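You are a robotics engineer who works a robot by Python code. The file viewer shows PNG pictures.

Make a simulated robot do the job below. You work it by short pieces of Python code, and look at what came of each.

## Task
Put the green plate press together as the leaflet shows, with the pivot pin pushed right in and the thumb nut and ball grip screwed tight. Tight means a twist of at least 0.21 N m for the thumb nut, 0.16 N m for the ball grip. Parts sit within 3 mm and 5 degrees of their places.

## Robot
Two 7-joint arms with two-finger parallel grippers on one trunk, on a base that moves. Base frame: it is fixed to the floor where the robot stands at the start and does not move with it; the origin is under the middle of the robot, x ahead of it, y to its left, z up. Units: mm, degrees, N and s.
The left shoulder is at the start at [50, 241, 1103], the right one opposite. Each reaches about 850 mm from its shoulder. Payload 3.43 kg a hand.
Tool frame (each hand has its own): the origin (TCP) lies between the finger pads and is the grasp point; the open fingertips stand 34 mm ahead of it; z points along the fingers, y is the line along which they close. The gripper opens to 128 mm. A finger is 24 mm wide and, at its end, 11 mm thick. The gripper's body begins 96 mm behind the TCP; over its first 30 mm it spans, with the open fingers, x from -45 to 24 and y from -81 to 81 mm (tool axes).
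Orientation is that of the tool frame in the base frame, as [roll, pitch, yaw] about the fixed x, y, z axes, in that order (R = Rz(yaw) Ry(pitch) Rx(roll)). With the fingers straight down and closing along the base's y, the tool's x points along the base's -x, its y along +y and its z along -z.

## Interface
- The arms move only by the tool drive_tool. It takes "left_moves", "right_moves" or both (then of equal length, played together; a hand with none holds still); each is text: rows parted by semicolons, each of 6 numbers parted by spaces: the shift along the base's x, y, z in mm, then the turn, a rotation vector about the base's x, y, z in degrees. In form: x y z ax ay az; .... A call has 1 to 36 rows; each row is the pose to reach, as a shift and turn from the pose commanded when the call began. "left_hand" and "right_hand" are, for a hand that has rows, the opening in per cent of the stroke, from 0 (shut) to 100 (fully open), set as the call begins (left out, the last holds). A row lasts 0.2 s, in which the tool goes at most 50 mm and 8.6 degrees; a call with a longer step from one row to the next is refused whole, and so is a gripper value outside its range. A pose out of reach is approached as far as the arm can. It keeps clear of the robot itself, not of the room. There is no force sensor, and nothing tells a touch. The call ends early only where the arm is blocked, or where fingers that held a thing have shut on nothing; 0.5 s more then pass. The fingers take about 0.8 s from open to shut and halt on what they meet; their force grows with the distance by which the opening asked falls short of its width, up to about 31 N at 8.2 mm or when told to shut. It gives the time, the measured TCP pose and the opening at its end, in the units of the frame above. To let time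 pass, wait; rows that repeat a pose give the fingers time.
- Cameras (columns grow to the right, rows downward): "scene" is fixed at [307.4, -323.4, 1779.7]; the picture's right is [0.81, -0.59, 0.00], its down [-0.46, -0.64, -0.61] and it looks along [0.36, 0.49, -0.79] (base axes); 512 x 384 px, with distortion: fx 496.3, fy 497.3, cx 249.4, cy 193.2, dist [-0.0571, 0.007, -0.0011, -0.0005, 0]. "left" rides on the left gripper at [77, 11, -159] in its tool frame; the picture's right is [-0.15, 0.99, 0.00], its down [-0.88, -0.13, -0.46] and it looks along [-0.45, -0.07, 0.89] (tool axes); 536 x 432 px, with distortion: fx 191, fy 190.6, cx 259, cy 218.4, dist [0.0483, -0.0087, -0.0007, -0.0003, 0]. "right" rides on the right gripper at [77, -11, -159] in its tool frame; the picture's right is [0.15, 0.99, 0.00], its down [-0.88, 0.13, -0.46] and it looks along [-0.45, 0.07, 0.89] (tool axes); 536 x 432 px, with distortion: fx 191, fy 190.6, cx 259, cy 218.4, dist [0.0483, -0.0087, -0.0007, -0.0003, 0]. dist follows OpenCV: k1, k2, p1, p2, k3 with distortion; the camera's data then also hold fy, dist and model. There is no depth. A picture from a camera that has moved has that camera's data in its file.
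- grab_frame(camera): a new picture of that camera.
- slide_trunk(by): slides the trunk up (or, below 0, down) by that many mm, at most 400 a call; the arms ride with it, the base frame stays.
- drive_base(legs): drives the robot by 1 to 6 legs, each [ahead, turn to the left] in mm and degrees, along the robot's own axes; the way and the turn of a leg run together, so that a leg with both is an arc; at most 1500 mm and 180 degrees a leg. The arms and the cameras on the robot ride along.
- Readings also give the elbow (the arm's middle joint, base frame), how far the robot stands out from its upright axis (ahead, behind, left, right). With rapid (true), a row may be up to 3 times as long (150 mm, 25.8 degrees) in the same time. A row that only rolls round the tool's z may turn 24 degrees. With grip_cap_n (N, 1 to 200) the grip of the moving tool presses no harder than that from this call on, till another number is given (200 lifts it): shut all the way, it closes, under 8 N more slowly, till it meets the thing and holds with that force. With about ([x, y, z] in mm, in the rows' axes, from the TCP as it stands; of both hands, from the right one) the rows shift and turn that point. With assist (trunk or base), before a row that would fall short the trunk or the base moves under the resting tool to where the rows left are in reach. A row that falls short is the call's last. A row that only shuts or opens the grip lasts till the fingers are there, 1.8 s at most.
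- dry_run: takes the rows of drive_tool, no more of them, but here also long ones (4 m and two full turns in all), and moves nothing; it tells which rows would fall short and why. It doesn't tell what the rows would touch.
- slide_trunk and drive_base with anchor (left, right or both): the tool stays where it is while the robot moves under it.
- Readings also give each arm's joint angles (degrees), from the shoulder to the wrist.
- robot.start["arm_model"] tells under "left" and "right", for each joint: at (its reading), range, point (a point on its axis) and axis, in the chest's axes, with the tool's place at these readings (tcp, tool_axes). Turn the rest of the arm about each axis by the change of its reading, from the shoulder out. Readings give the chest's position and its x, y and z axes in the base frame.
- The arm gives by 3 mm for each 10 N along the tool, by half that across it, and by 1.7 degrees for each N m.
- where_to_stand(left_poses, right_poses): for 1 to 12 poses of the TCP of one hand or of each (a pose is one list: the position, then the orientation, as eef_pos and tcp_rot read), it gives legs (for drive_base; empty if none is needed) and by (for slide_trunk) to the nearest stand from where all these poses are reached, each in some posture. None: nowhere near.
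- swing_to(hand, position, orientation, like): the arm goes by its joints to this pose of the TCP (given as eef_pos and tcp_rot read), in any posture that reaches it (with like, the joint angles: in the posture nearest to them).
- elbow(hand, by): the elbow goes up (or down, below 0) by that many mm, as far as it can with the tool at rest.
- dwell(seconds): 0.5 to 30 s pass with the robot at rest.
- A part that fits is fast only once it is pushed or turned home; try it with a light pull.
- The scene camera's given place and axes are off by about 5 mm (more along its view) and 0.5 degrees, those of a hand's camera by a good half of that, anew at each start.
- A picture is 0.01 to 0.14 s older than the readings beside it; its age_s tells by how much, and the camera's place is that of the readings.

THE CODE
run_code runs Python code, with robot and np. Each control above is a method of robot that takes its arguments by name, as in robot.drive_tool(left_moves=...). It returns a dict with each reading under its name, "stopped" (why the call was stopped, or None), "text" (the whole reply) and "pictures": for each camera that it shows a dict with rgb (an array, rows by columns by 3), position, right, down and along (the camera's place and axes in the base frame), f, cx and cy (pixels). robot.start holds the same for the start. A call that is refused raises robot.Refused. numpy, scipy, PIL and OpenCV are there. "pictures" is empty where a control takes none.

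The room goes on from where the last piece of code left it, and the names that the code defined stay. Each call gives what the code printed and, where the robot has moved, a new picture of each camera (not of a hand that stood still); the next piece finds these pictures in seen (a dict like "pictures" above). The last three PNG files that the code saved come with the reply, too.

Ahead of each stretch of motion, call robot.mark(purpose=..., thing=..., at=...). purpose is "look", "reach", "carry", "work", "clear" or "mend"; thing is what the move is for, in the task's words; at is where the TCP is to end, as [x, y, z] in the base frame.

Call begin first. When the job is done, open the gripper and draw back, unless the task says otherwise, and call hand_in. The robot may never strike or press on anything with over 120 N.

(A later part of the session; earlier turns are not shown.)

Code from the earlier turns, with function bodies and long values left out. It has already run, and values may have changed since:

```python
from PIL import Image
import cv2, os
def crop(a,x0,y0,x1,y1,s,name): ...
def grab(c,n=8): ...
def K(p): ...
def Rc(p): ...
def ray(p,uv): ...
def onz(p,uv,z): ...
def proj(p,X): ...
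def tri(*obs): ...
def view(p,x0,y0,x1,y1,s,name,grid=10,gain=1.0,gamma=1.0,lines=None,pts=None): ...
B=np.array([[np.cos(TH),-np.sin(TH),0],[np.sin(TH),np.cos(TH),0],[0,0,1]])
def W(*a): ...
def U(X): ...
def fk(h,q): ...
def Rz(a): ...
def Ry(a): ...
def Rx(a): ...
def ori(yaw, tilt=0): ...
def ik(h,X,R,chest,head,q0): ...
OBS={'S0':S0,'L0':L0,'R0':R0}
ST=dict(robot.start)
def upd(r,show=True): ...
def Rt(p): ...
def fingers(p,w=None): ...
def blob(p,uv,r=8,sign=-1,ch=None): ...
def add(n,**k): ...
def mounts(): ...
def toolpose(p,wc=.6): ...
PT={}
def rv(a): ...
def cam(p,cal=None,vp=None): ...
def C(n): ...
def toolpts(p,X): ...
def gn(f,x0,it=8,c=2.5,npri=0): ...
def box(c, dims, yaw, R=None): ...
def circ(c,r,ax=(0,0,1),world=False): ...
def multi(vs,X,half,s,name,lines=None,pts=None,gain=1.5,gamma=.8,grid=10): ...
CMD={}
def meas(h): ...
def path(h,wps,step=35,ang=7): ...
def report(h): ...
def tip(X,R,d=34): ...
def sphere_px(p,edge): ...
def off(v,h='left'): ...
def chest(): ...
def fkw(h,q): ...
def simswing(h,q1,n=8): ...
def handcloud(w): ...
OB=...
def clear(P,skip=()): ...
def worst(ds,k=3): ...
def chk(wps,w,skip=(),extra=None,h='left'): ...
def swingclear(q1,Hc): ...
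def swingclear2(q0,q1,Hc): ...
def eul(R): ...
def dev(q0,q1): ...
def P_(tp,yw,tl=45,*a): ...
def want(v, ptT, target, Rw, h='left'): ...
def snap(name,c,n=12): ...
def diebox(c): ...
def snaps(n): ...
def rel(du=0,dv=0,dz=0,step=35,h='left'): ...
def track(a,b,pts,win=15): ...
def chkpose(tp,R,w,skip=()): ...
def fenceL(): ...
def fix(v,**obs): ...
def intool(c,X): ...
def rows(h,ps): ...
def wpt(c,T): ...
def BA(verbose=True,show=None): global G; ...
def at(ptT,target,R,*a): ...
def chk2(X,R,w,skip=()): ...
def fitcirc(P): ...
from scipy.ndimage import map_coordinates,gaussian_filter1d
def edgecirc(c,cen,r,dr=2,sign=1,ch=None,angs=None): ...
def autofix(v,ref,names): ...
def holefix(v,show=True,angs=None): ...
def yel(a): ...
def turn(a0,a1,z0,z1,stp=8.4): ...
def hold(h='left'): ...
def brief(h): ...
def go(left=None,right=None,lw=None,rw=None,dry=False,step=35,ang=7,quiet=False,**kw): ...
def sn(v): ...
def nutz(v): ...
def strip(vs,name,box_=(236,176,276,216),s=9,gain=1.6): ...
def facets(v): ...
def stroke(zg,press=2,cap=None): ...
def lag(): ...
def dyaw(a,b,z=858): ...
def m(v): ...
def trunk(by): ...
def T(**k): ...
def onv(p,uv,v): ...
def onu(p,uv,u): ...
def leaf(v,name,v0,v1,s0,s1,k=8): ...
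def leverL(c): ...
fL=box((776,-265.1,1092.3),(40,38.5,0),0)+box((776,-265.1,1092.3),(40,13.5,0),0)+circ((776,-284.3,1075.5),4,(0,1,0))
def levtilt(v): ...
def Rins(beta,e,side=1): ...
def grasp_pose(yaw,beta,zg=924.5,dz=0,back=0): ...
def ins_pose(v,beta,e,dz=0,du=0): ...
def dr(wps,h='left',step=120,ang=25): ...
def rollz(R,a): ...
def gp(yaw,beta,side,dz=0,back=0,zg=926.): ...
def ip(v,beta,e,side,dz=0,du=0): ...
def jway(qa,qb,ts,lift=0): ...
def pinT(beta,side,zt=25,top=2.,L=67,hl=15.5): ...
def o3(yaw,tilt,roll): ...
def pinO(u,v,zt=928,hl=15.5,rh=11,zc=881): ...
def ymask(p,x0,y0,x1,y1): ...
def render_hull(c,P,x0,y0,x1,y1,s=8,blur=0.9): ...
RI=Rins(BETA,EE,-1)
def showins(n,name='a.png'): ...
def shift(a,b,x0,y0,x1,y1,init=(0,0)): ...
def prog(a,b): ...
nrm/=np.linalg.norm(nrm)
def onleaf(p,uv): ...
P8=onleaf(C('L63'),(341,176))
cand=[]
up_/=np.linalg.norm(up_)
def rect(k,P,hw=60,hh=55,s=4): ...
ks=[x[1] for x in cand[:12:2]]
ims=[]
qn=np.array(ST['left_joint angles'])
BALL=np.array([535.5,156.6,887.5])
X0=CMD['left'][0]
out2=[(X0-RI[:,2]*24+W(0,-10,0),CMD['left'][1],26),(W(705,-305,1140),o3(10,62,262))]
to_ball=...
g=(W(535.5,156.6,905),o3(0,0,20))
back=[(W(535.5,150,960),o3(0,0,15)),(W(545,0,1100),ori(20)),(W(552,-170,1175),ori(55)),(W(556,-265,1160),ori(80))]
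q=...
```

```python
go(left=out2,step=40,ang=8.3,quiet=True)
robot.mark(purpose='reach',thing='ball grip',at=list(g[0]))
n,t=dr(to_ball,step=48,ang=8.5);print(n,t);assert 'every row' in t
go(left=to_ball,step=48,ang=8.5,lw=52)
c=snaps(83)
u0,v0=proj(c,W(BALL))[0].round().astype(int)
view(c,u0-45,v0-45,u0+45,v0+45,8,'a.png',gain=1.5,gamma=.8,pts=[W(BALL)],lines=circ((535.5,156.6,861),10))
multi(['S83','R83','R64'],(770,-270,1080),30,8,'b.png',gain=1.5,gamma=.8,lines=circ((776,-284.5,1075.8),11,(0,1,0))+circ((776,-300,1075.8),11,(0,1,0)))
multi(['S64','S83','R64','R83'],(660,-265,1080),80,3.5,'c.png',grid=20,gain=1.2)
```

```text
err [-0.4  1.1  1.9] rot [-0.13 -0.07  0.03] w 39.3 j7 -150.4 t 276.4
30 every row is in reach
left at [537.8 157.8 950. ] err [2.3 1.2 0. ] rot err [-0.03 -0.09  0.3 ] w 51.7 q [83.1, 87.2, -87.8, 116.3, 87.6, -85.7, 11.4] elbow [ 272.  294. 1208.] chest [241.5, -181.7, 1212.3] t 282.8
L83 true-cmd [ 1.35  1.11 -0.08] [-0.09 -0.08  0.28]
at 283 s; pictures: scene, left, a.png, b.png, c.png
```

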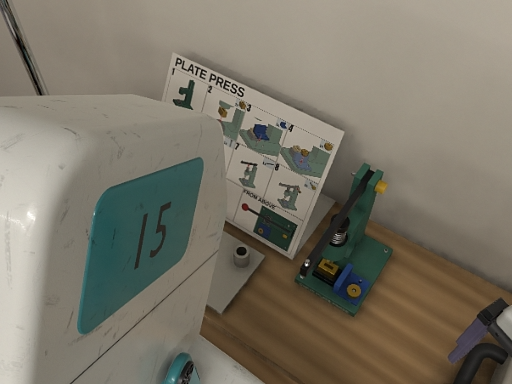

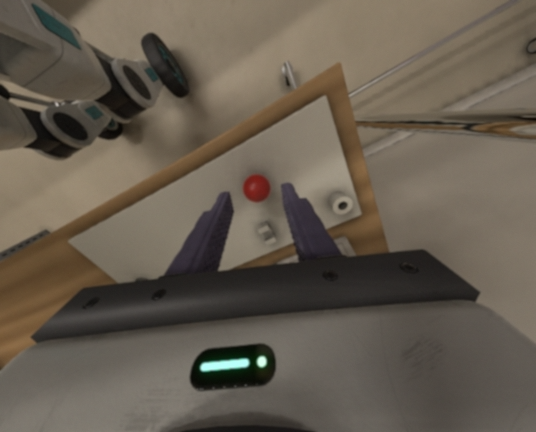

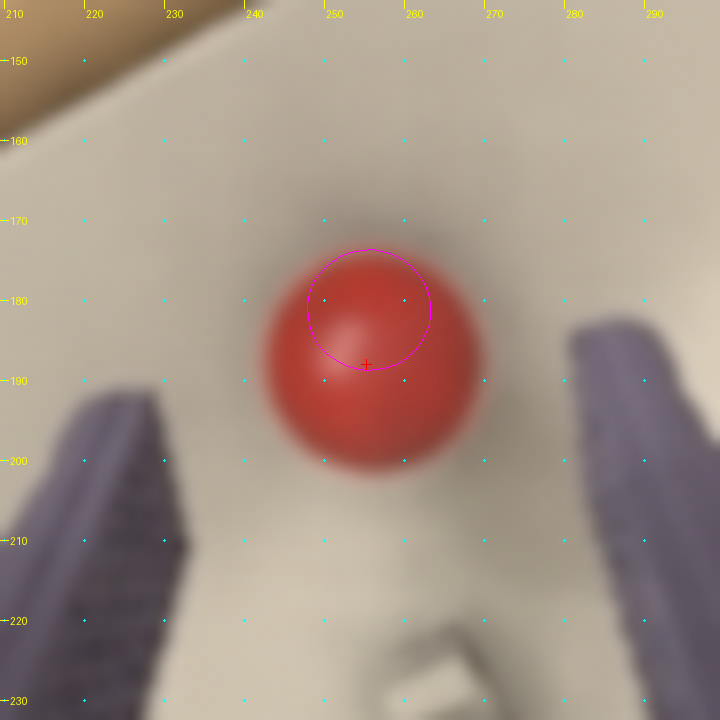

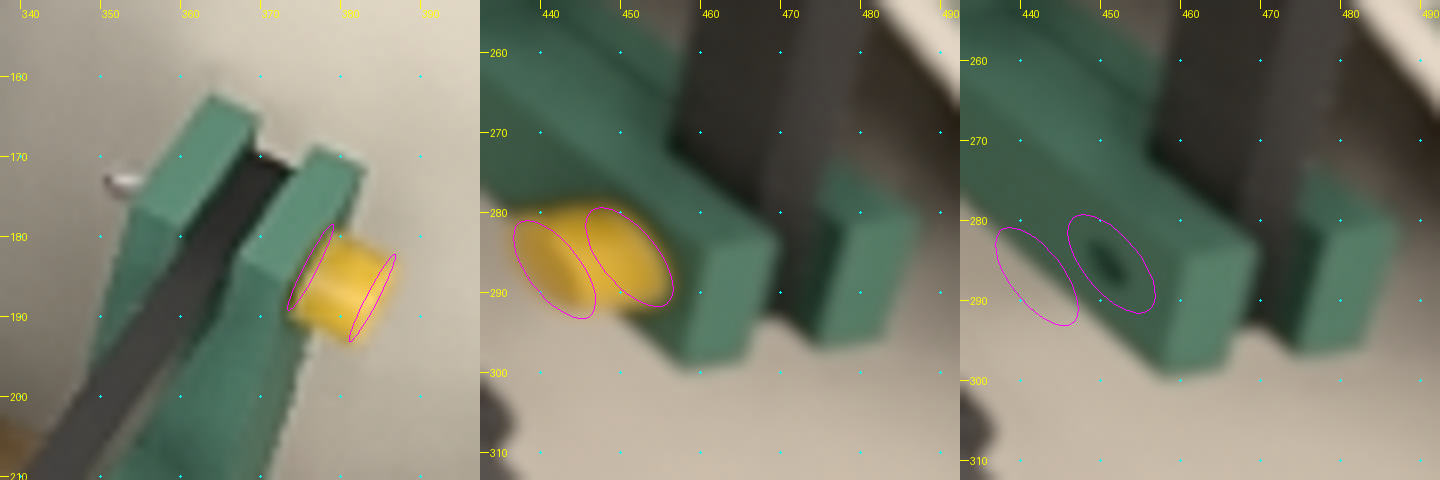

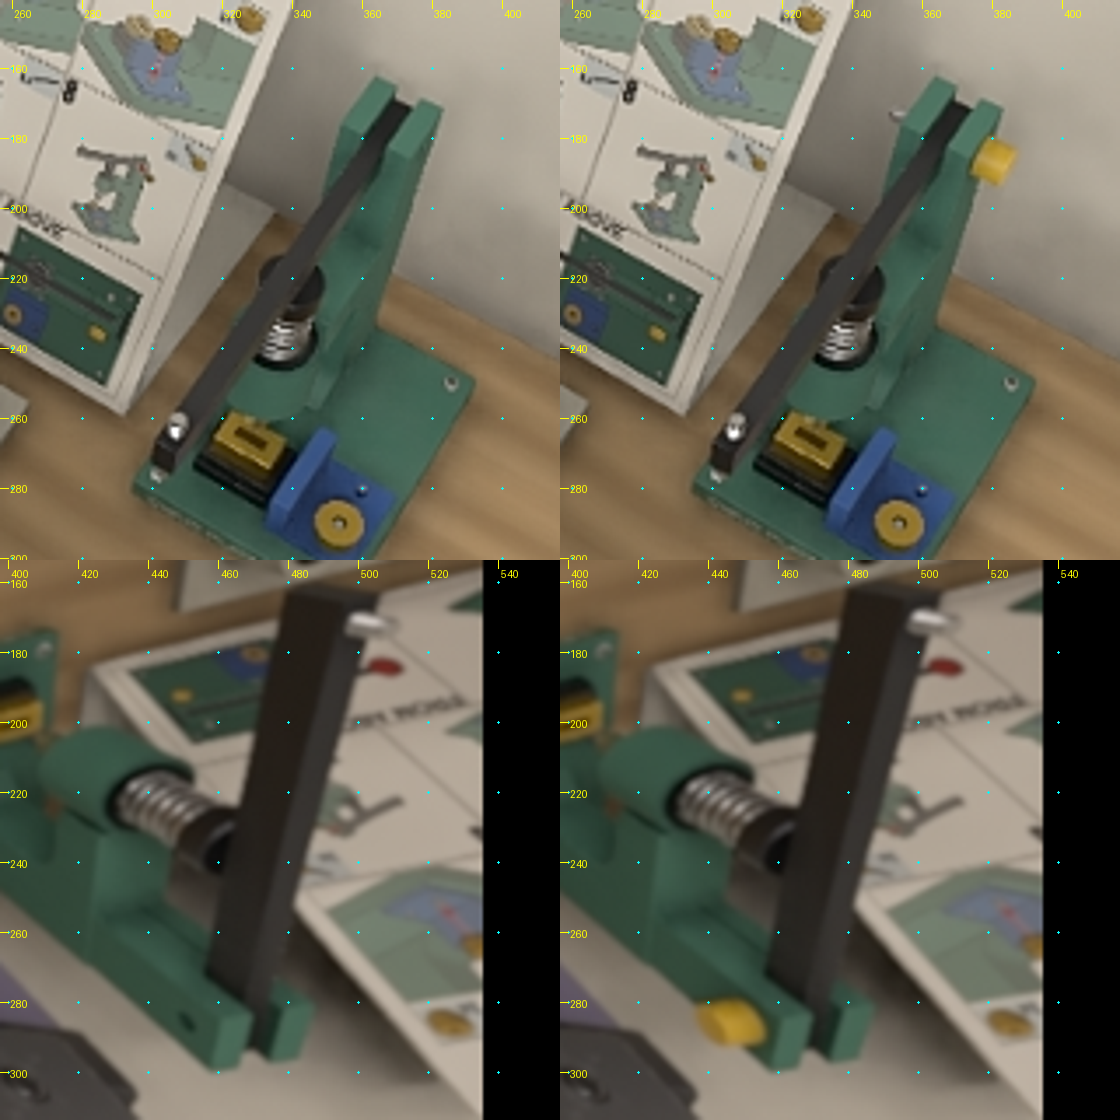

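```python
def ballfit(v,X=None,r=16.5,angs=None,uv0=None,rp=None,robust=True):
    p=C(v);a=p['rgb'].astype(float);red=(a[...,0]-a[...,1])/(a[...,0]+a[...,1]+10)
    if uv0 is None: n=W(X)-p['position'];al=np.arcsin(r/np.linalg.norm(n));n=n/np.linalg.norm(n)
    else: n=ray(p,uv0)[1];al=rp
    for it in range(3):
        e1=p['right']-n*(p['right']@n);e1/=np.linalg.norm(e1);e2=np.cross(n,e1);E=[]
        for t in np.radians(np.arange(0,360,10) if angs is None else angs):
            aa=np.linspace(al*.75,al*1.25,61);D=np.outer(np.cos(aa),n)+np.outer(np.sin(aa),np.cos(t)*e1+np.sin(t)*e2)
            uv=proj(p,p['position']+200*D);g=gaussian_filter1d(map_coordinates(red,[uv[:,1],uv[:,0]],order=3),4,order=1);E.append(uv[g.argmin()])
        E=np.array(E);uvc,al=sphere_px(p,E);n=ray(p,uvc)[1]
        res=np.array([np.arccos(ray(p,e)[1]@n)-al for e in E])
        if robust:
            k=np.abs(res)<=max(np.percentile(np.abs(res),75),.001);uvc,al=sphere_px(p,E[k]);n=ray(p,uvc)[1]
    return np.array(uvc),al,res.std()*190
uvb,al,rs=ballfit('L83',BALL);print(uvb,al,rs,U(onz(c,uvb,887.5)) if False else '',np.sin(al)*np.linalg.norm(W(BALL)-c['position']))
ob=[]
for k in OBS:
    if k[0]=='L' and k!='L6':
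        cc=C(k);uv=proj(cc,W(BALL))[0];dv=W(BALL)-cc['position'];d=np.linalg.norm(dv)
        if 15<uv[0]<520 and 15<uv[1]<235 and d<480 and dv@cc['along']>.5*d:
            try:
                f=ballfit(k,BALL);print(k,round(d),U(cc['position']).round(),uv,f[0],round(np.sin(f[1])*d,2),round(f[2],2))
                if f[2]<.6: ob.append((cc,f[0]))
            except Exception as e: pass
X,r=tri(*ob);print(U(X),r)
```

```text
[256.23 187.92] 0.0671167902680214 0.06824672998105313  15.244830756123296
L2 479 [ 473.   76. 1355.] [298.1  141.52] [298.15 141.95] 14.3 0.05
L3 142 [511. 245. 996.] [262.07  94.32] [262.26  93.76] 15.85 0.27
L4 108 [512. 234. 958.] [271.7  131.93] [274.41 131.51] 15.95 0.36
L5 108 [512. 234. 959.] [271.52 131.75] [274.26 131.3 ] 15.98 0.4
L24 233 [ 488.  264. 1089.] [236.4  224.77] [236.98 226.2 ] 14.91 1.08
L37 341 [ 459.  -91. 1109.] [434.35 225.44] [435.41 225.88] 15.29 0.12
L43 416 [ 534. -110. 1207.] [425.78 155.49] [425.64 155.34] 15.02 0.1
L44 387 [ 536. -112. 1166.] [449.11 159.94] [448.95 159.92] 15.22 0.11
L45 387 [ 536. -112. 1166.] [449.34 159.91] [449.19 159.89] 15.25 0.13
L55 192 [ 621.  225. 1046.] [146.93 111.83] [148.45 111.58] 15.8 0.15
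L56 158 [ 621.  219. 1005.] [123.45 137.87] [126.   137.02] 15.94 0.15
L57 159 [ 621.  219. 1006.] [126.14 137.74] [126.45 136.07] 15.93 0.14
L83 227 [ 473.  194. 1103.] [255.35 188.04] [256.23 187.92] 15.24 0.07
[536.09 156.97 887.2 ] [0.4, 0.5, 0.8, 0.8, 1.2, 0.8, 0.6, 0.6, 0.6, 1.0, 0.5, 0.6]
at 283 s; pictures: none, as the robot has not moved
```

```python
Pb=U(onz(c,uvb,887.1));print(Pb)
Rb=o3(0,0,20)
X,R=want('L83',(0,0,20),Pb,Rb)
print(dr([(X,R)]+back+[(W(556,-265,1132),ori(80)),(W(556,-265,1132),ori(0)),(W(556,-265,1132),ori(-120)),(W(556,-265,1132),ori(-245))],step=40,ang=40))
go(left=[(X,R,15)])
c=snaps(84)
uvb,al,rs=ballfit('L84',Pb,16);Pb2=onz(c,uvb,887.1);print(uvb,al,rs,U(Pb2),intool(c,Pb2))
view(c,210,150,300,240,8,'a.png',gain=1.5,gamma=.8,pts=[toolpts(c,[(0,0,20)])[0]])
```

```text
[535.97 157.51 887.1 ]
(28, 'every row is in reach')
left at [535.1 158.1 907.2] err [0.5 1.7 0. ] rot err [-0.09 -0.08 -0.12] w 51.7 q [78.0, 86.2, -90.9, 115.1, 83.8, -78.7, 11.1] elbow [ 276.  294. 1204.] chest [241.6, -181.8, 1212.3] t 284.0
L84 true-cmd [0.81 1.12 0.59] [-0.12 -0.09 -0.14]
[256.17 203.73] 0.08229452215744858 0.13324685371581343 [536.49 156.7  887.1 ] [-1.27 -0.39 20.67]
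at 284 s; pictures: scene, left, a.png
```

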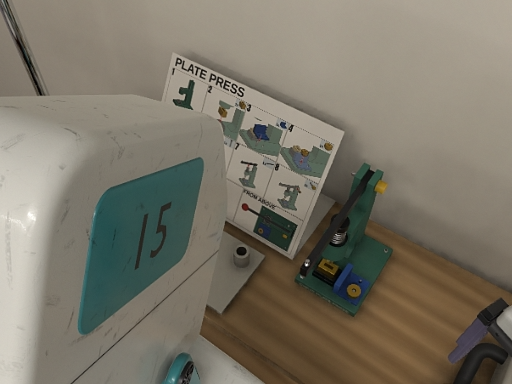

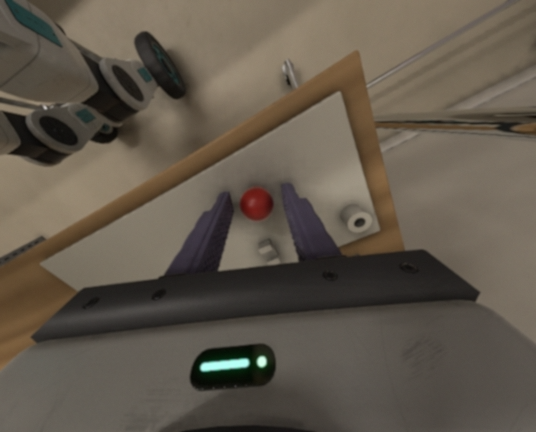

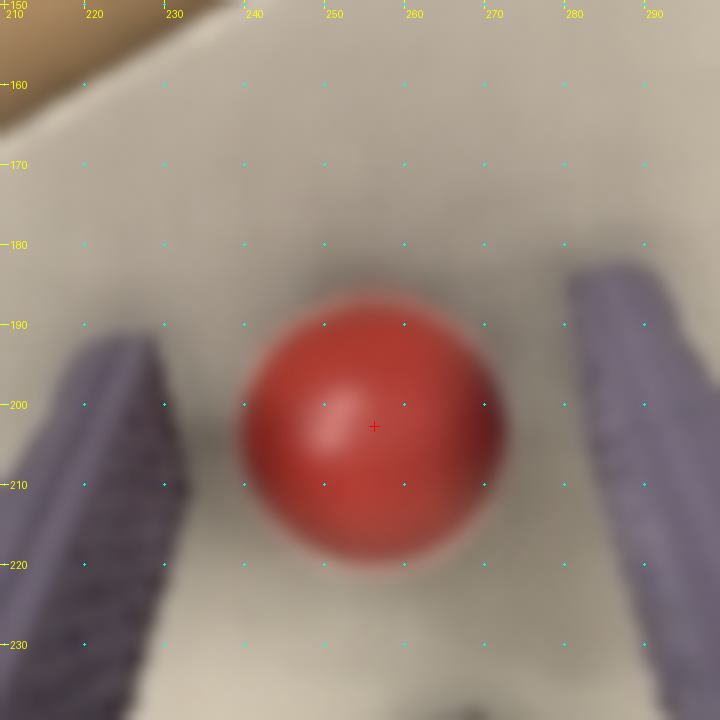

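```python
go(left=[(CMD['left'][0]+Rb@np.array([-1.2,-0.35,0.3]),CMD['left'][1])],lw=39,quiet=True)
go(left=[hold()],lw=0)
c=snaps(85)
A2=np.r_[np.arange(40,141,8),np.arange(220,321,8)]
uvb,al,rs=ballfit('L85',Pb,16,angs=A2);Pb2=onz(c,uvb,887.1);print(uvb,al,rs,U(Pb2),intool(c,Pb2))
view(c,210,150,300,240,8,'a.png',gain=1.5,gamma=.8,pts=[toolpts(c,[(0,0,20)])[0]])
multi(['S85','R85','L63','L57'],(556,-265,1090),16,15,'b.png',gain=1.3,lines=circ((556,-265,1086.5),4.5)+circ((556,-265,1096),4.5),grid=5)
```

```text
err [1.1 1.7 0.3] rot [-0.09 -0.08 -0.12] w 39.7 j7 11.1 t 284.6
left at [536.8 157.4 907.1] err [1.1 1.7 0.2] rot err [-0.09 -0.08 -0.12] w 32.0 q [78.0, 85.9, -90.8, 114.8, 83.8, -78.8, 11.1] elbow [ 278.  292. 1205.] chest [241.6, -181.8, 1212.3] t 285.2
L85 true-cmd [1.93 1.81 0.41] [-0.12 -0.13 -0.08]
[256.16 202.21] 0.08223401597896232 0.11317093011455166 [537.04 157.54 887.1 ] [ 0.53 -0.11 20.19]
at 285 s; pictures: scene, left, a.png, b.png
```

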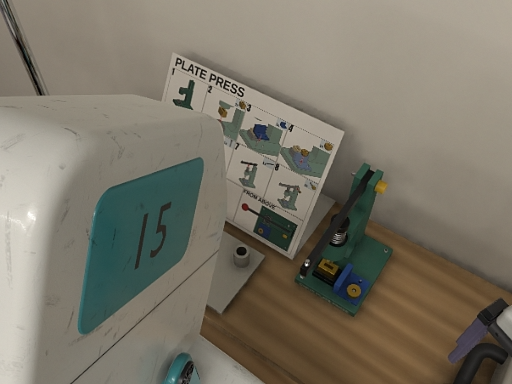

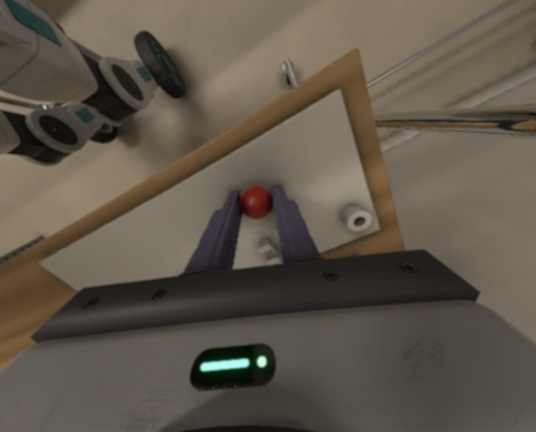

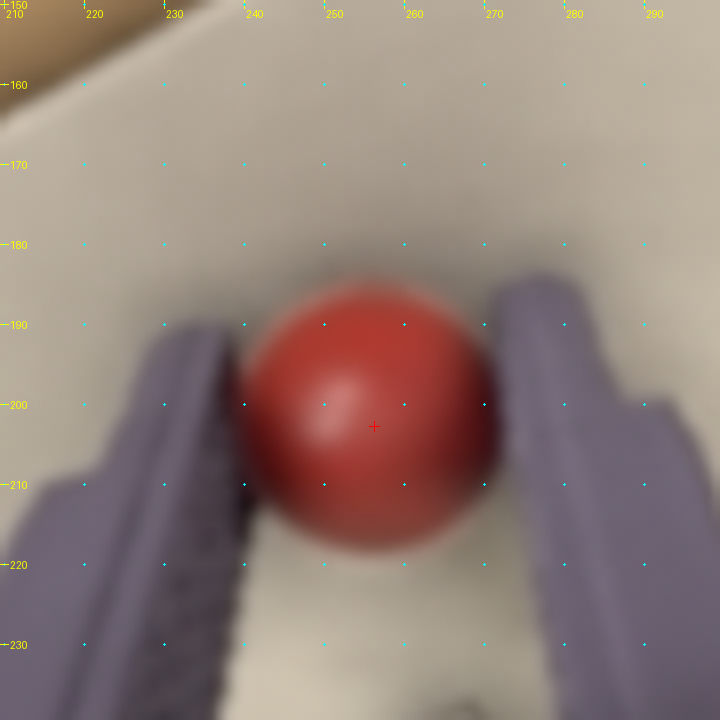

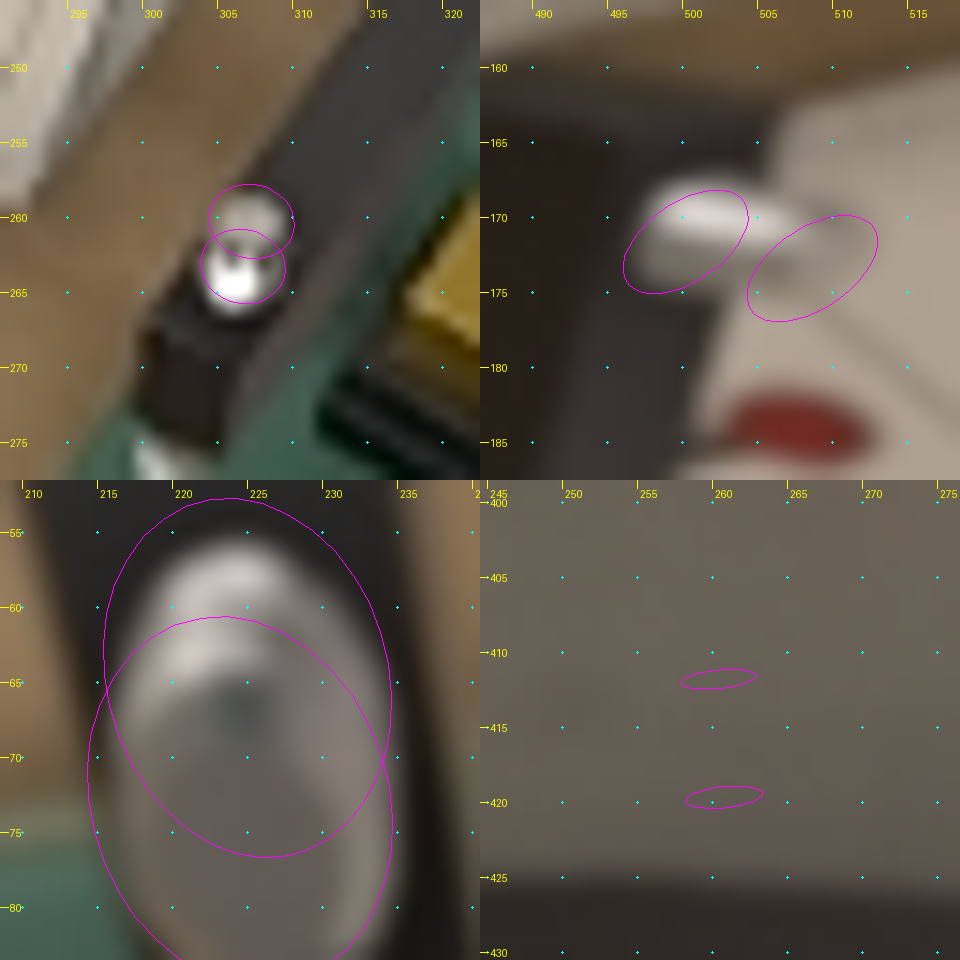

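```python
ballT=np.array([0.5,-0.1,20.2])
robot.mark(purpose='carry',thing='ball grip',at=list(W(557,-265,1137)))
back=[rel(0,-4,30,15),(W(540,110,1000),ori(-10)),(W(545,0,1105),ori(20)),(W(552,-160,1172),ori(58)),(W(557,-243,1160),ori(82))]
BC=np.array([(0,0,47),(10,0,47),(-10,0,47),(0,10,47),(0,-10,47)],float)
chk(back,32,skip=('ball',),extra=BC)
n,t=dr(back,step=42,ang=8.3);print(n,t);assert 'every row' in t
go(left=back,step=42,ang=8.3)
c=snaps(86)
print(ST["left joints allow a turn about the tool's z of"])
stO=lambda u,v,z0=1086.5,z1=1097:circ((u,v,z0),4)+circ((u,v,z1),3.2)
multi(['L86','S86','R86','L63'],(556,-265,1092),24,10,'a.png',gain=1.3,lines=stO(557,-265),grid=5)
uvb,al,rs=ballfit('L86',None,angs=A2,uv0=(256.2,202.2),rp=.082);print(uvb,al,rs)
```

```text
clearance [('bench', 6.9), ('lstud', 17.5), ('lev2', 26.6), ('leverholder', 42.0)]
17 every row is in reach
left at [ 556.7 -243.1 1160.4] err [-0.3 -0.1  0.4] rot err [-0.01 -0.1   0.3 ] w 32.0 q [116.8, 16.7, -88.2, 94.4, 116.4, -97.1, 164.1] elbow [ 496.   50. 1348.] chest [241.4, -181.4, 1212.9] t 289.2
L86 true-cmd [0.16 0.29 0.  ] [-0.04 -0.06  0.39]
[340.0, -10.0]
[256.33 202.13] 0.08333615845037931 0.2948224329507444
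at 289 s; pictures: scene, left, a.png
```

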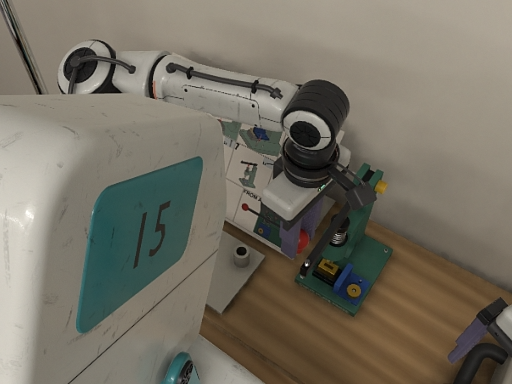

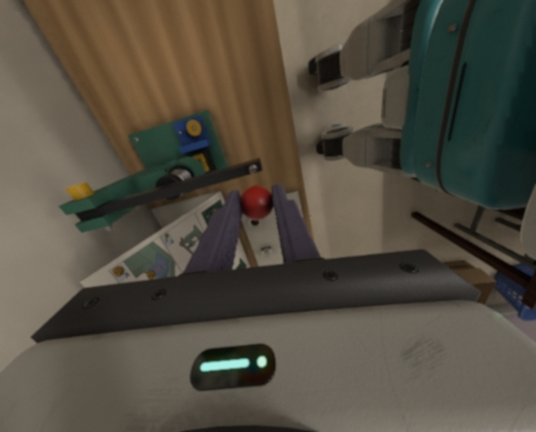

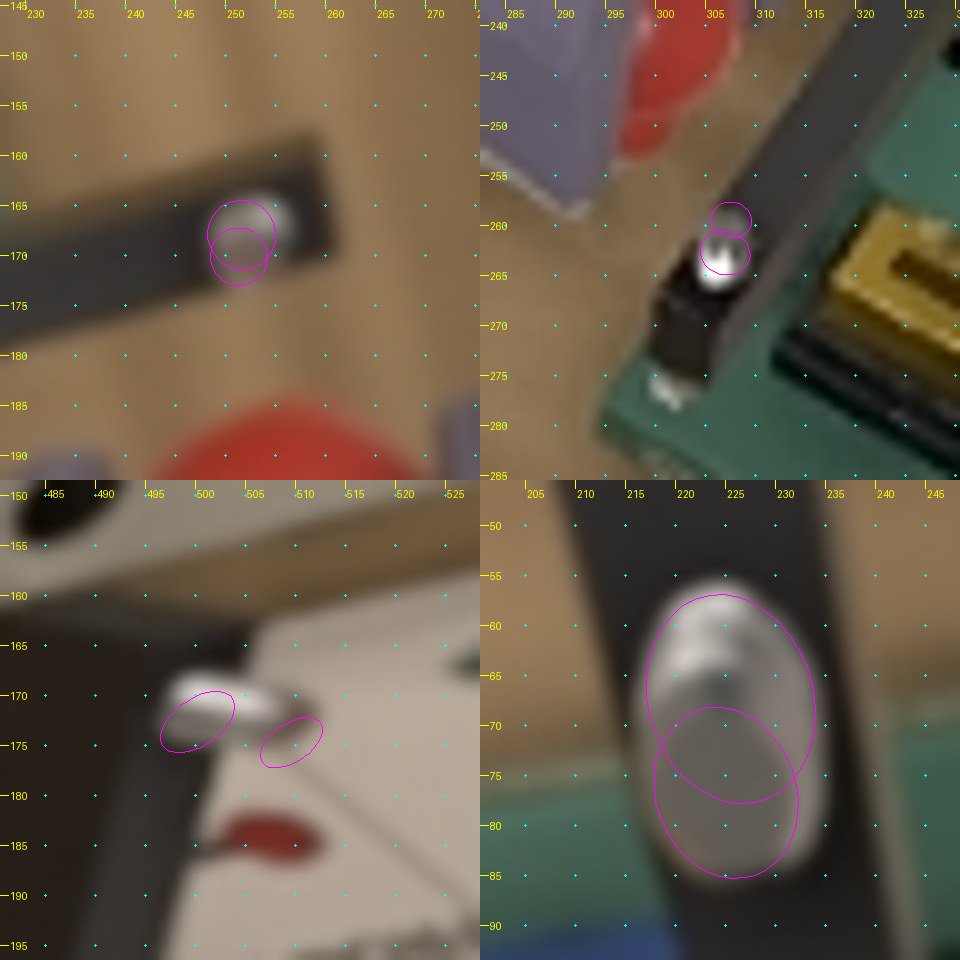

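```python
print(U(onz(c,(252.0,168.5),1091.5)))
print(T(L86=(252.0,168.5),S86=(306.7,262.4),R86=(504.5,171.2)))
Pc=wpt(c,ballT);print(Pc)
def sph(v,P,r=16.5):
    n=W(P)-C(v)['position'];return circ(P,r,U(n/np.linalg.norm(n)))
ims=[]
for k in('S86','R86'):
    p=C(k);u0,v0=proj(p,W(Pc-[0,0,15]))[0].round().astype(int)
    for L in(None,sph(k,Pc)+circ(Pc-[0,0,26],9)):
        view(p,u0-25,v0-25,u0+25,v0+25,10,'/tmp/t.bmp',gain=1.4,gamma=.8,lines=L);ims.append(np.array(Image.open('/tmp/t.bmp')))
Image.fromarray(np.vstack([np.hstack(ims[:2]),np.hstack(ims[2:])])).save('a.png')
view(c,236,152,268,184,28,'b.png',gain=2,gamma=1,grid=5,lines=stO(555.3,-265.2)+box((669,-265.2,1086.5),(246,12,22),0))
```

```text
[ 556.31 -265.44 1091.5 ]
(array([ 555.5, -264.7, 1089.8]), [1.1, 0.2, 1.3])
[ 557.21 -243.23 1139.8 ]
at 289 s; pictures: a.png, b.png
```

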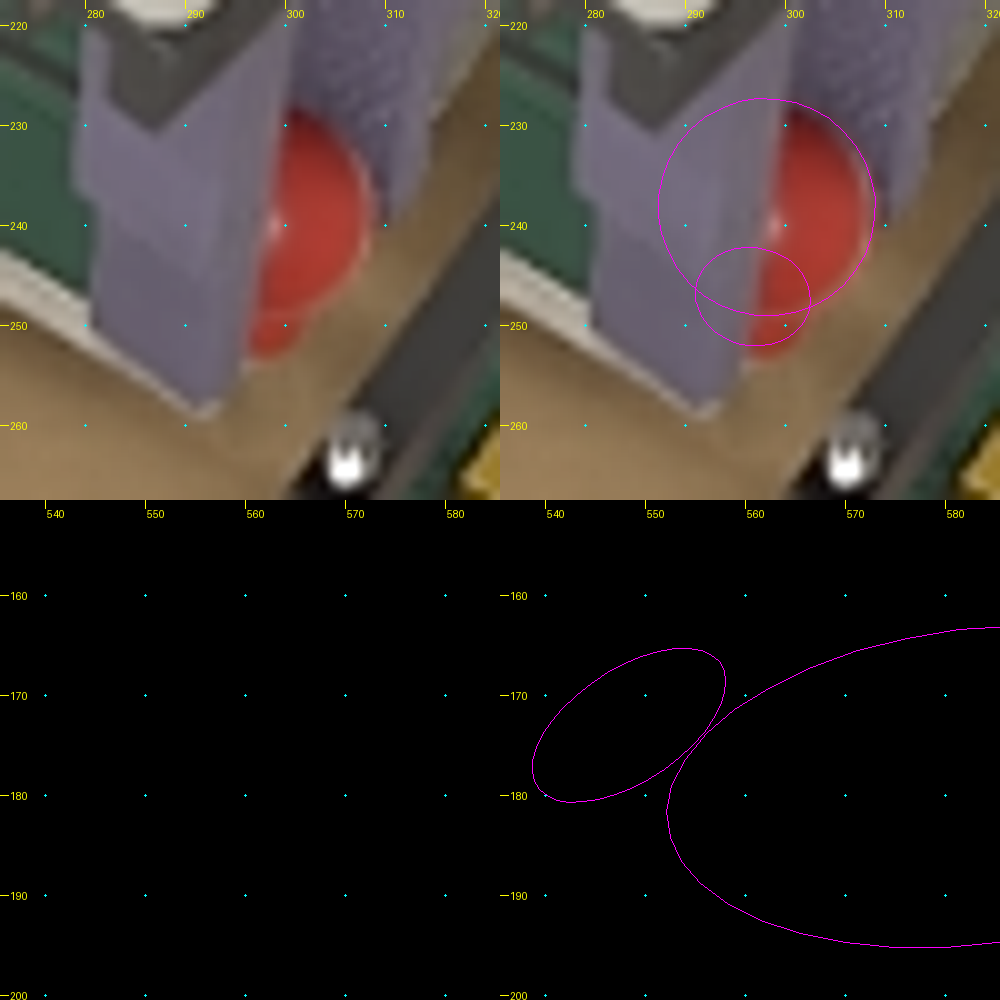

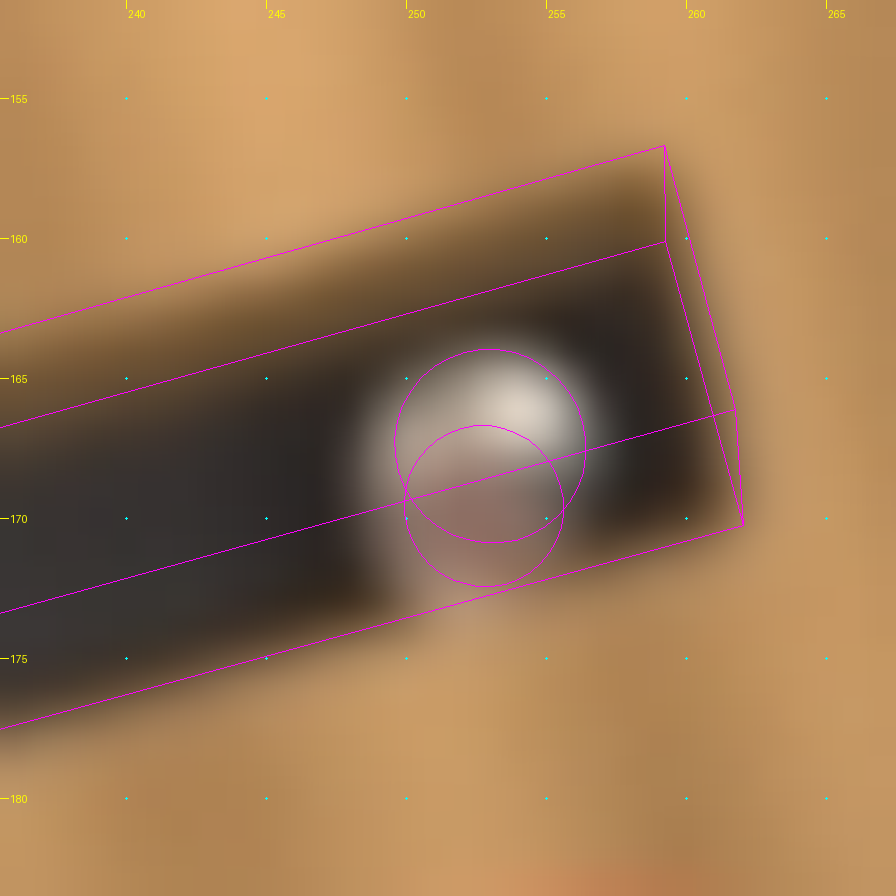

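```python
neckT=ballT+[0,0,26.2];STUD=np.array([556.0,-264.8])
X,R=want('L86',neckT,np.r_[STUD,1101],ori(82))
go(left=[(X+[0,0,5],R,12),(X,R)])
c=snaps(87)
LM=['screwBR','studtop','forkLBo','forkRBo','baseBR','baseFRb']
print(wpt(c,neckT));c=autofix('L87','L86',LM);print(wpt(c,neckT))
def showball(n,name='a.png',ov=True):
    c=C('L%d'%n);Pc=wpt(c,ballT);ims=[]
    for k in('L%d'%n,'S%d'%n,'R%d'%n):
        p=C(k);u0,v0=proj(p,W(556,-265,1098))[0].round().astype(int);col=[]
        for L in(None,sph(k,Pc)+circ(Pc-[0,0,26.2],9)+stO(*STUD))[:2 if ov else 1]:
            view(p,u0-28,v0-25,u0+28,v0+25,8,'/tmp/t.bmp',gain=1.5,gamma=.8,lines=L);col.append(np.array(Image.open('/tmp/t.bmp')))
        ims.append(np.vstack(col))
    Image.fromarray(np.hstack(ims)).save(name)
showball(87)
```

```text
left at [ 556.3 -263.1 1146. ] err [ 0.5  1.5 -1.4] rot err [-0.15 -0.14  0.29] w 32.0 q [116.3, 13.2, -89.6, 92.9, 115.9, -94.8, 164.7] elbow [ 500.   34. 1349.] chest [241.5, -181.7, 1213.3] t 290.1
L87 true-cmd [ 0.74  0.14 -0.75] [-0.13 -0.21  0.26]
[ 556.71 -265.03 1100.24]
L87 fix [0.26 0.6  0.18] [ 0.02  0.01 -0.06] res [ 0.1  0.   0.1 -0.   0.2 -0.1 -0.1  0.4  0.1  0.1 -0.5 -0.2]
[ 556.99 -264.44 1100.42]
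at 290 s; pictures: scene, left, a.png
```

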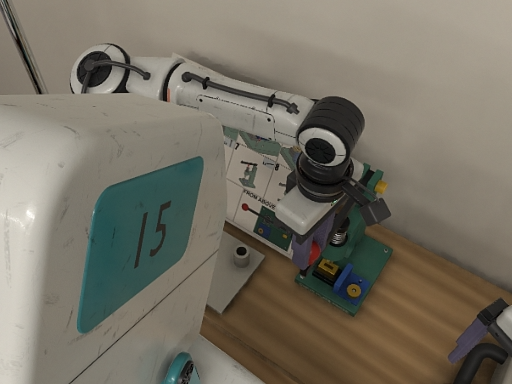

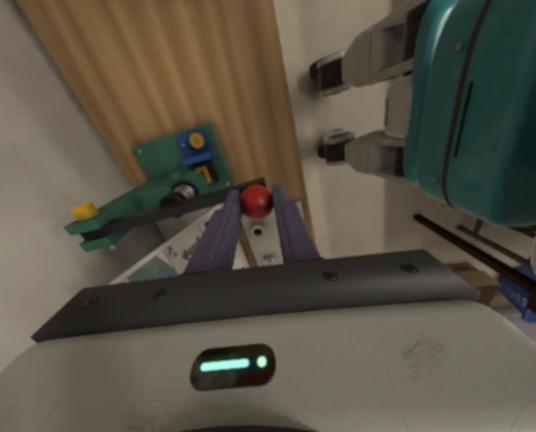

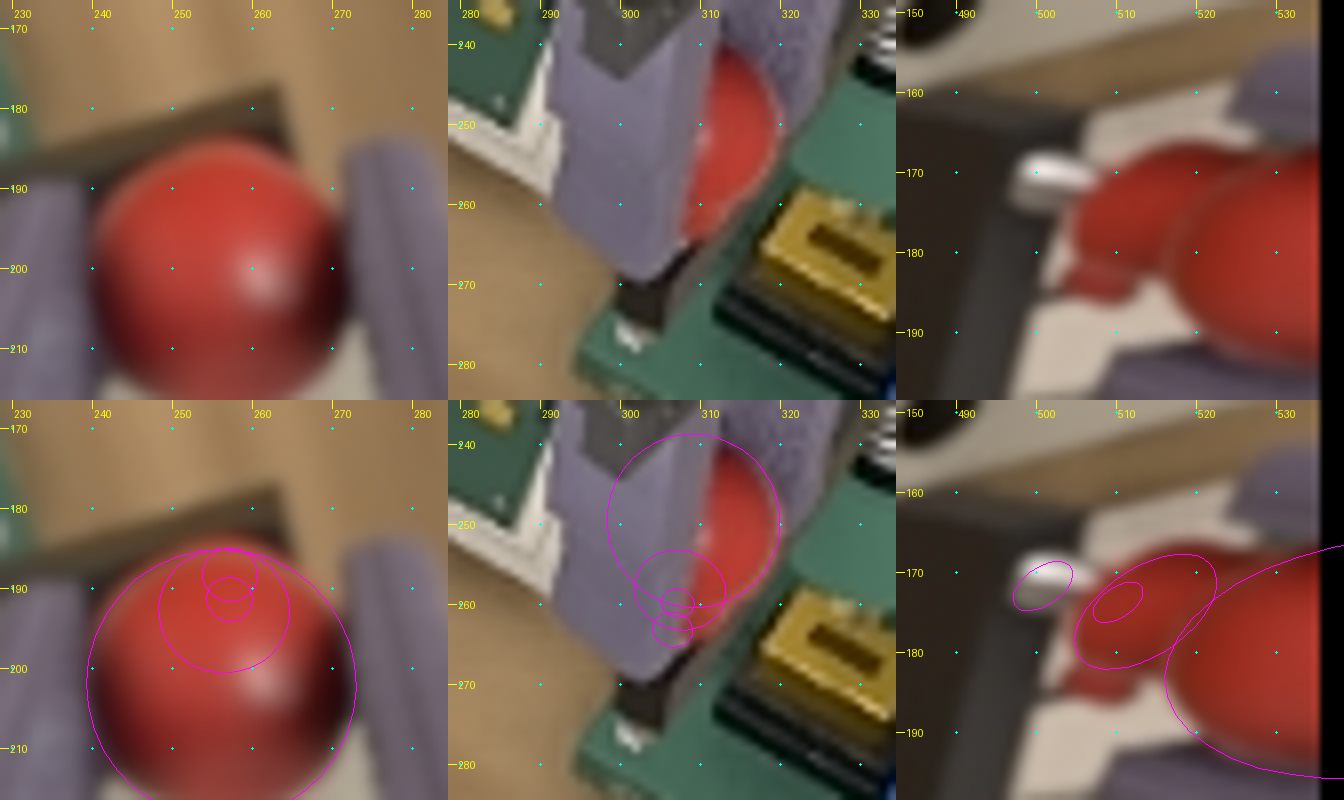

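```python
pr=C('R87');Jz=(proj(pr,W(550,-271,1066))-proj(pr,W(550,-271,1065)))[0];Jv=(proj(pr,W(550,-270,1065))-proj(pr,W(550,-271,1065)))[0]
ps=C('S87');Sz=(proj(ps,W(546,-265,1066))-proj(ps,W(546,-265,1065)))[0];Sv=(proj(ps,W(546,-264,1065))-proj(ps,W(546,-265,1065)))[0];print(Jz,Jv,Sz,Sv)
def lev(n):
    a=shift('R85','R%s'%n,468,150,490,185);b=shift('S85','S%s'%n,301,270,310,280);p=shift('R85','R%s'%n,432,275,460,296);print('lever end: right cam',a,'scene',b,'| pin head',p)
go(left=[rel(-0.9,-0.3,-1.5),rel(-0.9,-0.3,-9,1.9)])
c=snaps(88);c=autofix('L88','L86',LM);print(wpt(c,neckT));lev(87);lev(88);showball(88)
```

```text
[0.74 0.15] [ 0.84 -0.22] [ 0.06 -0.3 ] [-0.53 -0.31]
left at [ 555.7 -263.3 1138.8] err [0.7 1.6 0.4] rot err [-0.04 -0.06  0.29] w 32.0 q [115.5, 13.3, -90.2, 93.8, 115.2, -94.0, 165.2] elbow [ 501.   29. 1345.] chest [241.6, -181.8, 1213.2] t 292.1
L88 true-cmd [1.55 0.21 0.72] [-0.02 -0.03  0.33]
L88 fix [-0.25  0.3  -0.86] [-0.01  0.02 -0.05] res [ 0.2  0.2 -0.1 -0.2  0.3 -0.1 -0.   0.1  0.  -0.  -0.6 -0. ]
[ 556.21 -264.88 1091.85]
lever end: right cam (array([0.13, 0.05]), 0.999) scene (array([0.03, 0.06]), 0.993) | pin head (array([-0.12, -0.06]), 0.997)
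lever end: right cam (array([ 0.3 , -0.04]), 0.998) scene (array([0.81, 0.52]), 0.543) | pin head (array([-0.04, -0.07]), 0.995)
at 292 s; pictures: scene, left, a.png
```

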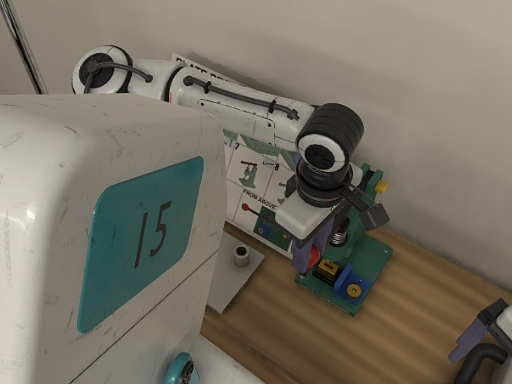

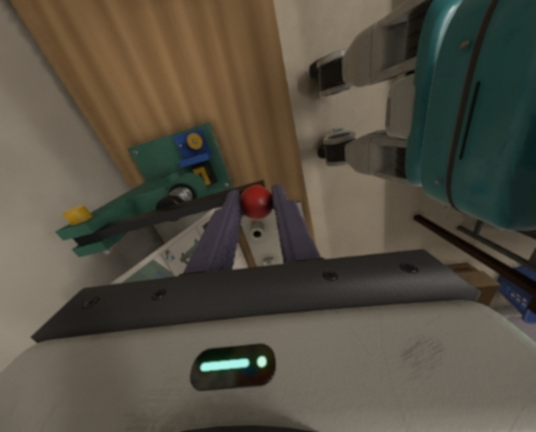

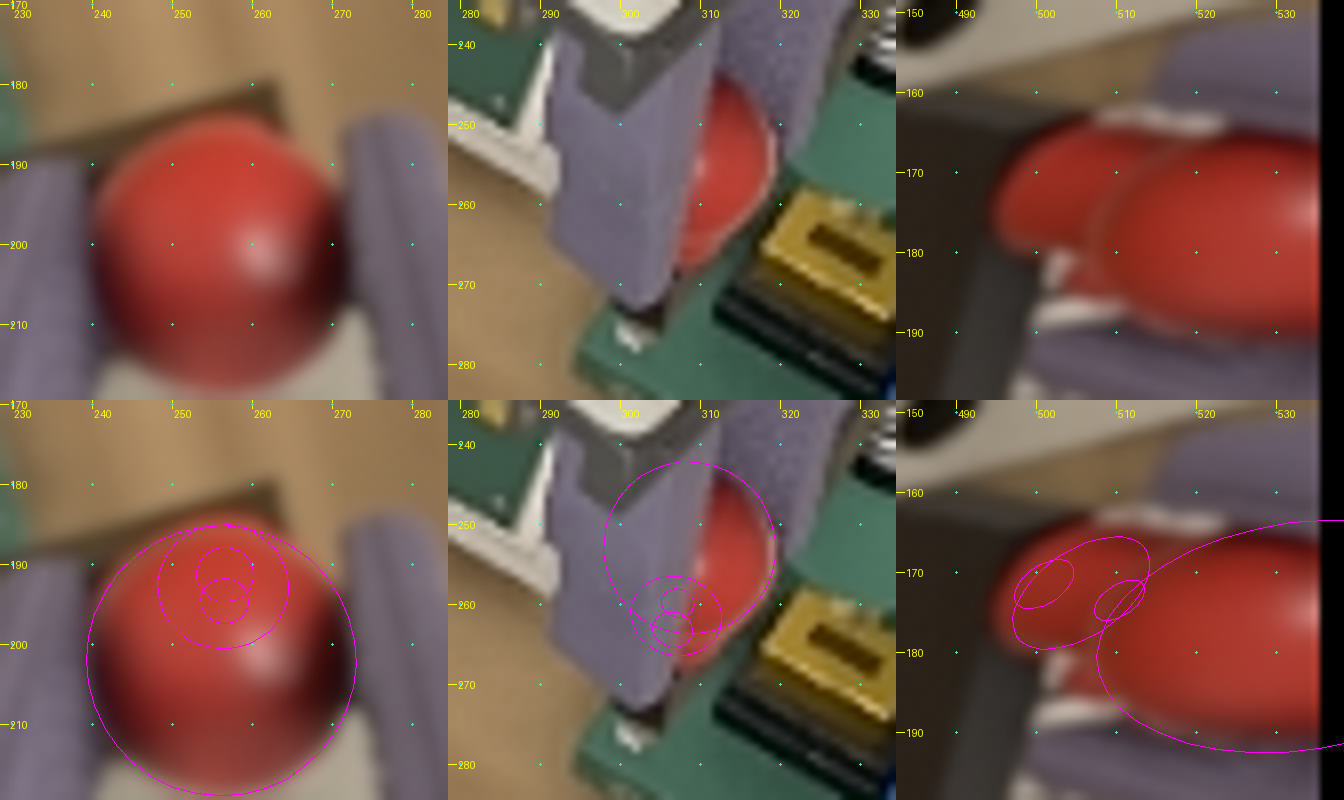

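```python
go(left=[rel(0,0,-3.2,1.6)])
c=snaps(89);c=autofix('L89','L86',LM);print(wpt(c,neckT));lev(89);showball(89)
```

```text
left at [ 555.3 -265.7 1138.1] err [ 0.4 -0.9  2.9] rot err [-0.16 -0.24  0.29] w 32.0 q [115.5, 13.4, -90.2, 94.1, 114.9, -93.8, 165.4] elbow [ 501.   32. 1344.] chest [241.3, -181.8, 1213.4] t 292.8
L89 true-cmd [ 1.52 -1.28  3.1 ] [-0.08 -0.29  0.27]
L89 fix [-0.48  1.69 -0.79] [-0.02  0.01 -0.12] res [ 0.2  0.   0.  -0.2  0.4  0.   0.   0.2  0.1  0.2 -0.8 -0.1]
[ 556.16 -265.01 1091.1 ]
lever end: right cam (array([-0.1 ,  0.05]), 0.999) scene (array([0.78, 0.56]), 0.52) | pin head (array([-0.3 , -0.09]), 0.994)
at 293 s; pictures: scene, a.png
```

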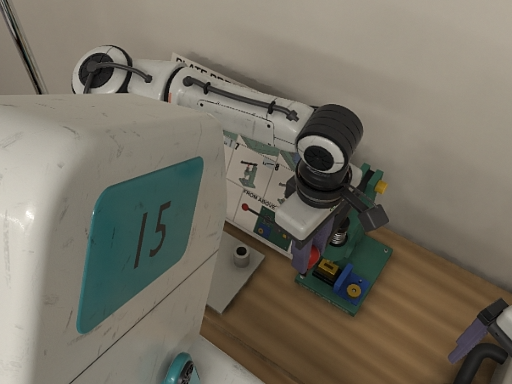

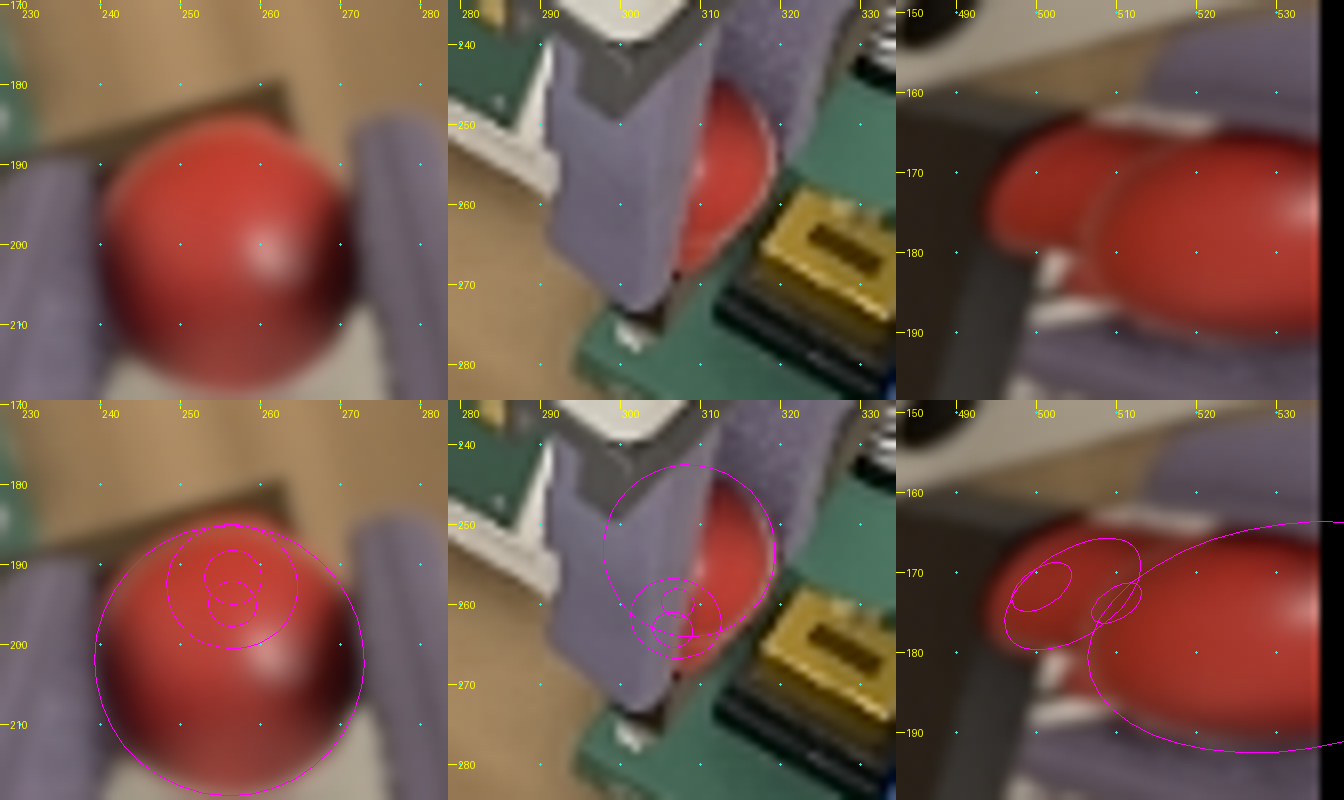

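```python
robot.mark(purpose='work',thing='ball grip',at=list(CMD['left'][0]-[0,0,2]))
def rollw(deg,per=22,dX=(0,0,0)):
    n=int(np.ceil(abs(deg)/per-1e-9));X0,R0_=CMD['left']
    return [(X0+W(np.array(dX,float))*i/n,rollz(R0_,deg*i/n),999,999) for i in range(1,n+1)]
w=rollw(330,16.5);print(dr(w))
go(left=w)
c=snaps(90);print(wpt(c,neckT));lev(90);showball(90)
uvb,al,rs=ballfit('L90',None,angs=A2,uv0=(256.2,202.2),rp=.082);print(uvb,al,rs)
view(c,0,0,536,432,2,'b.png',grid=50,gain=1.2,gamma=.85)
```

```text
(20, 'every row is in reach')
left at [ 554.6 -263.6 1136. ] err [-0.3  1.3  0.8] rot err [ 0.04 -0.24 -0.11] w 32.0 q [105.1, 12.4, -78.3, 94.1, 106.1, -103.5, -161.3] elbow [ 523.   28. 1297.] chest [241.4, -180.7, 1212.3] t 297.3
L90 true-cmd [1.18 0.09 0.66] [ 0.05 -0.27 -0.07]
[ 556.54 -265.15 1089.46]
lever end: right cam (array([ 0.23, -0.01]), 0.998) scene (array([80.51, 11.26]), 0.656) | pin head (array([-0.28, -0.02]), 0.99)
[256.07 200.74] 0.0904258407977082 0.8466947748189647
at 297 s; pictures: scene, left, a.png, b.png
```

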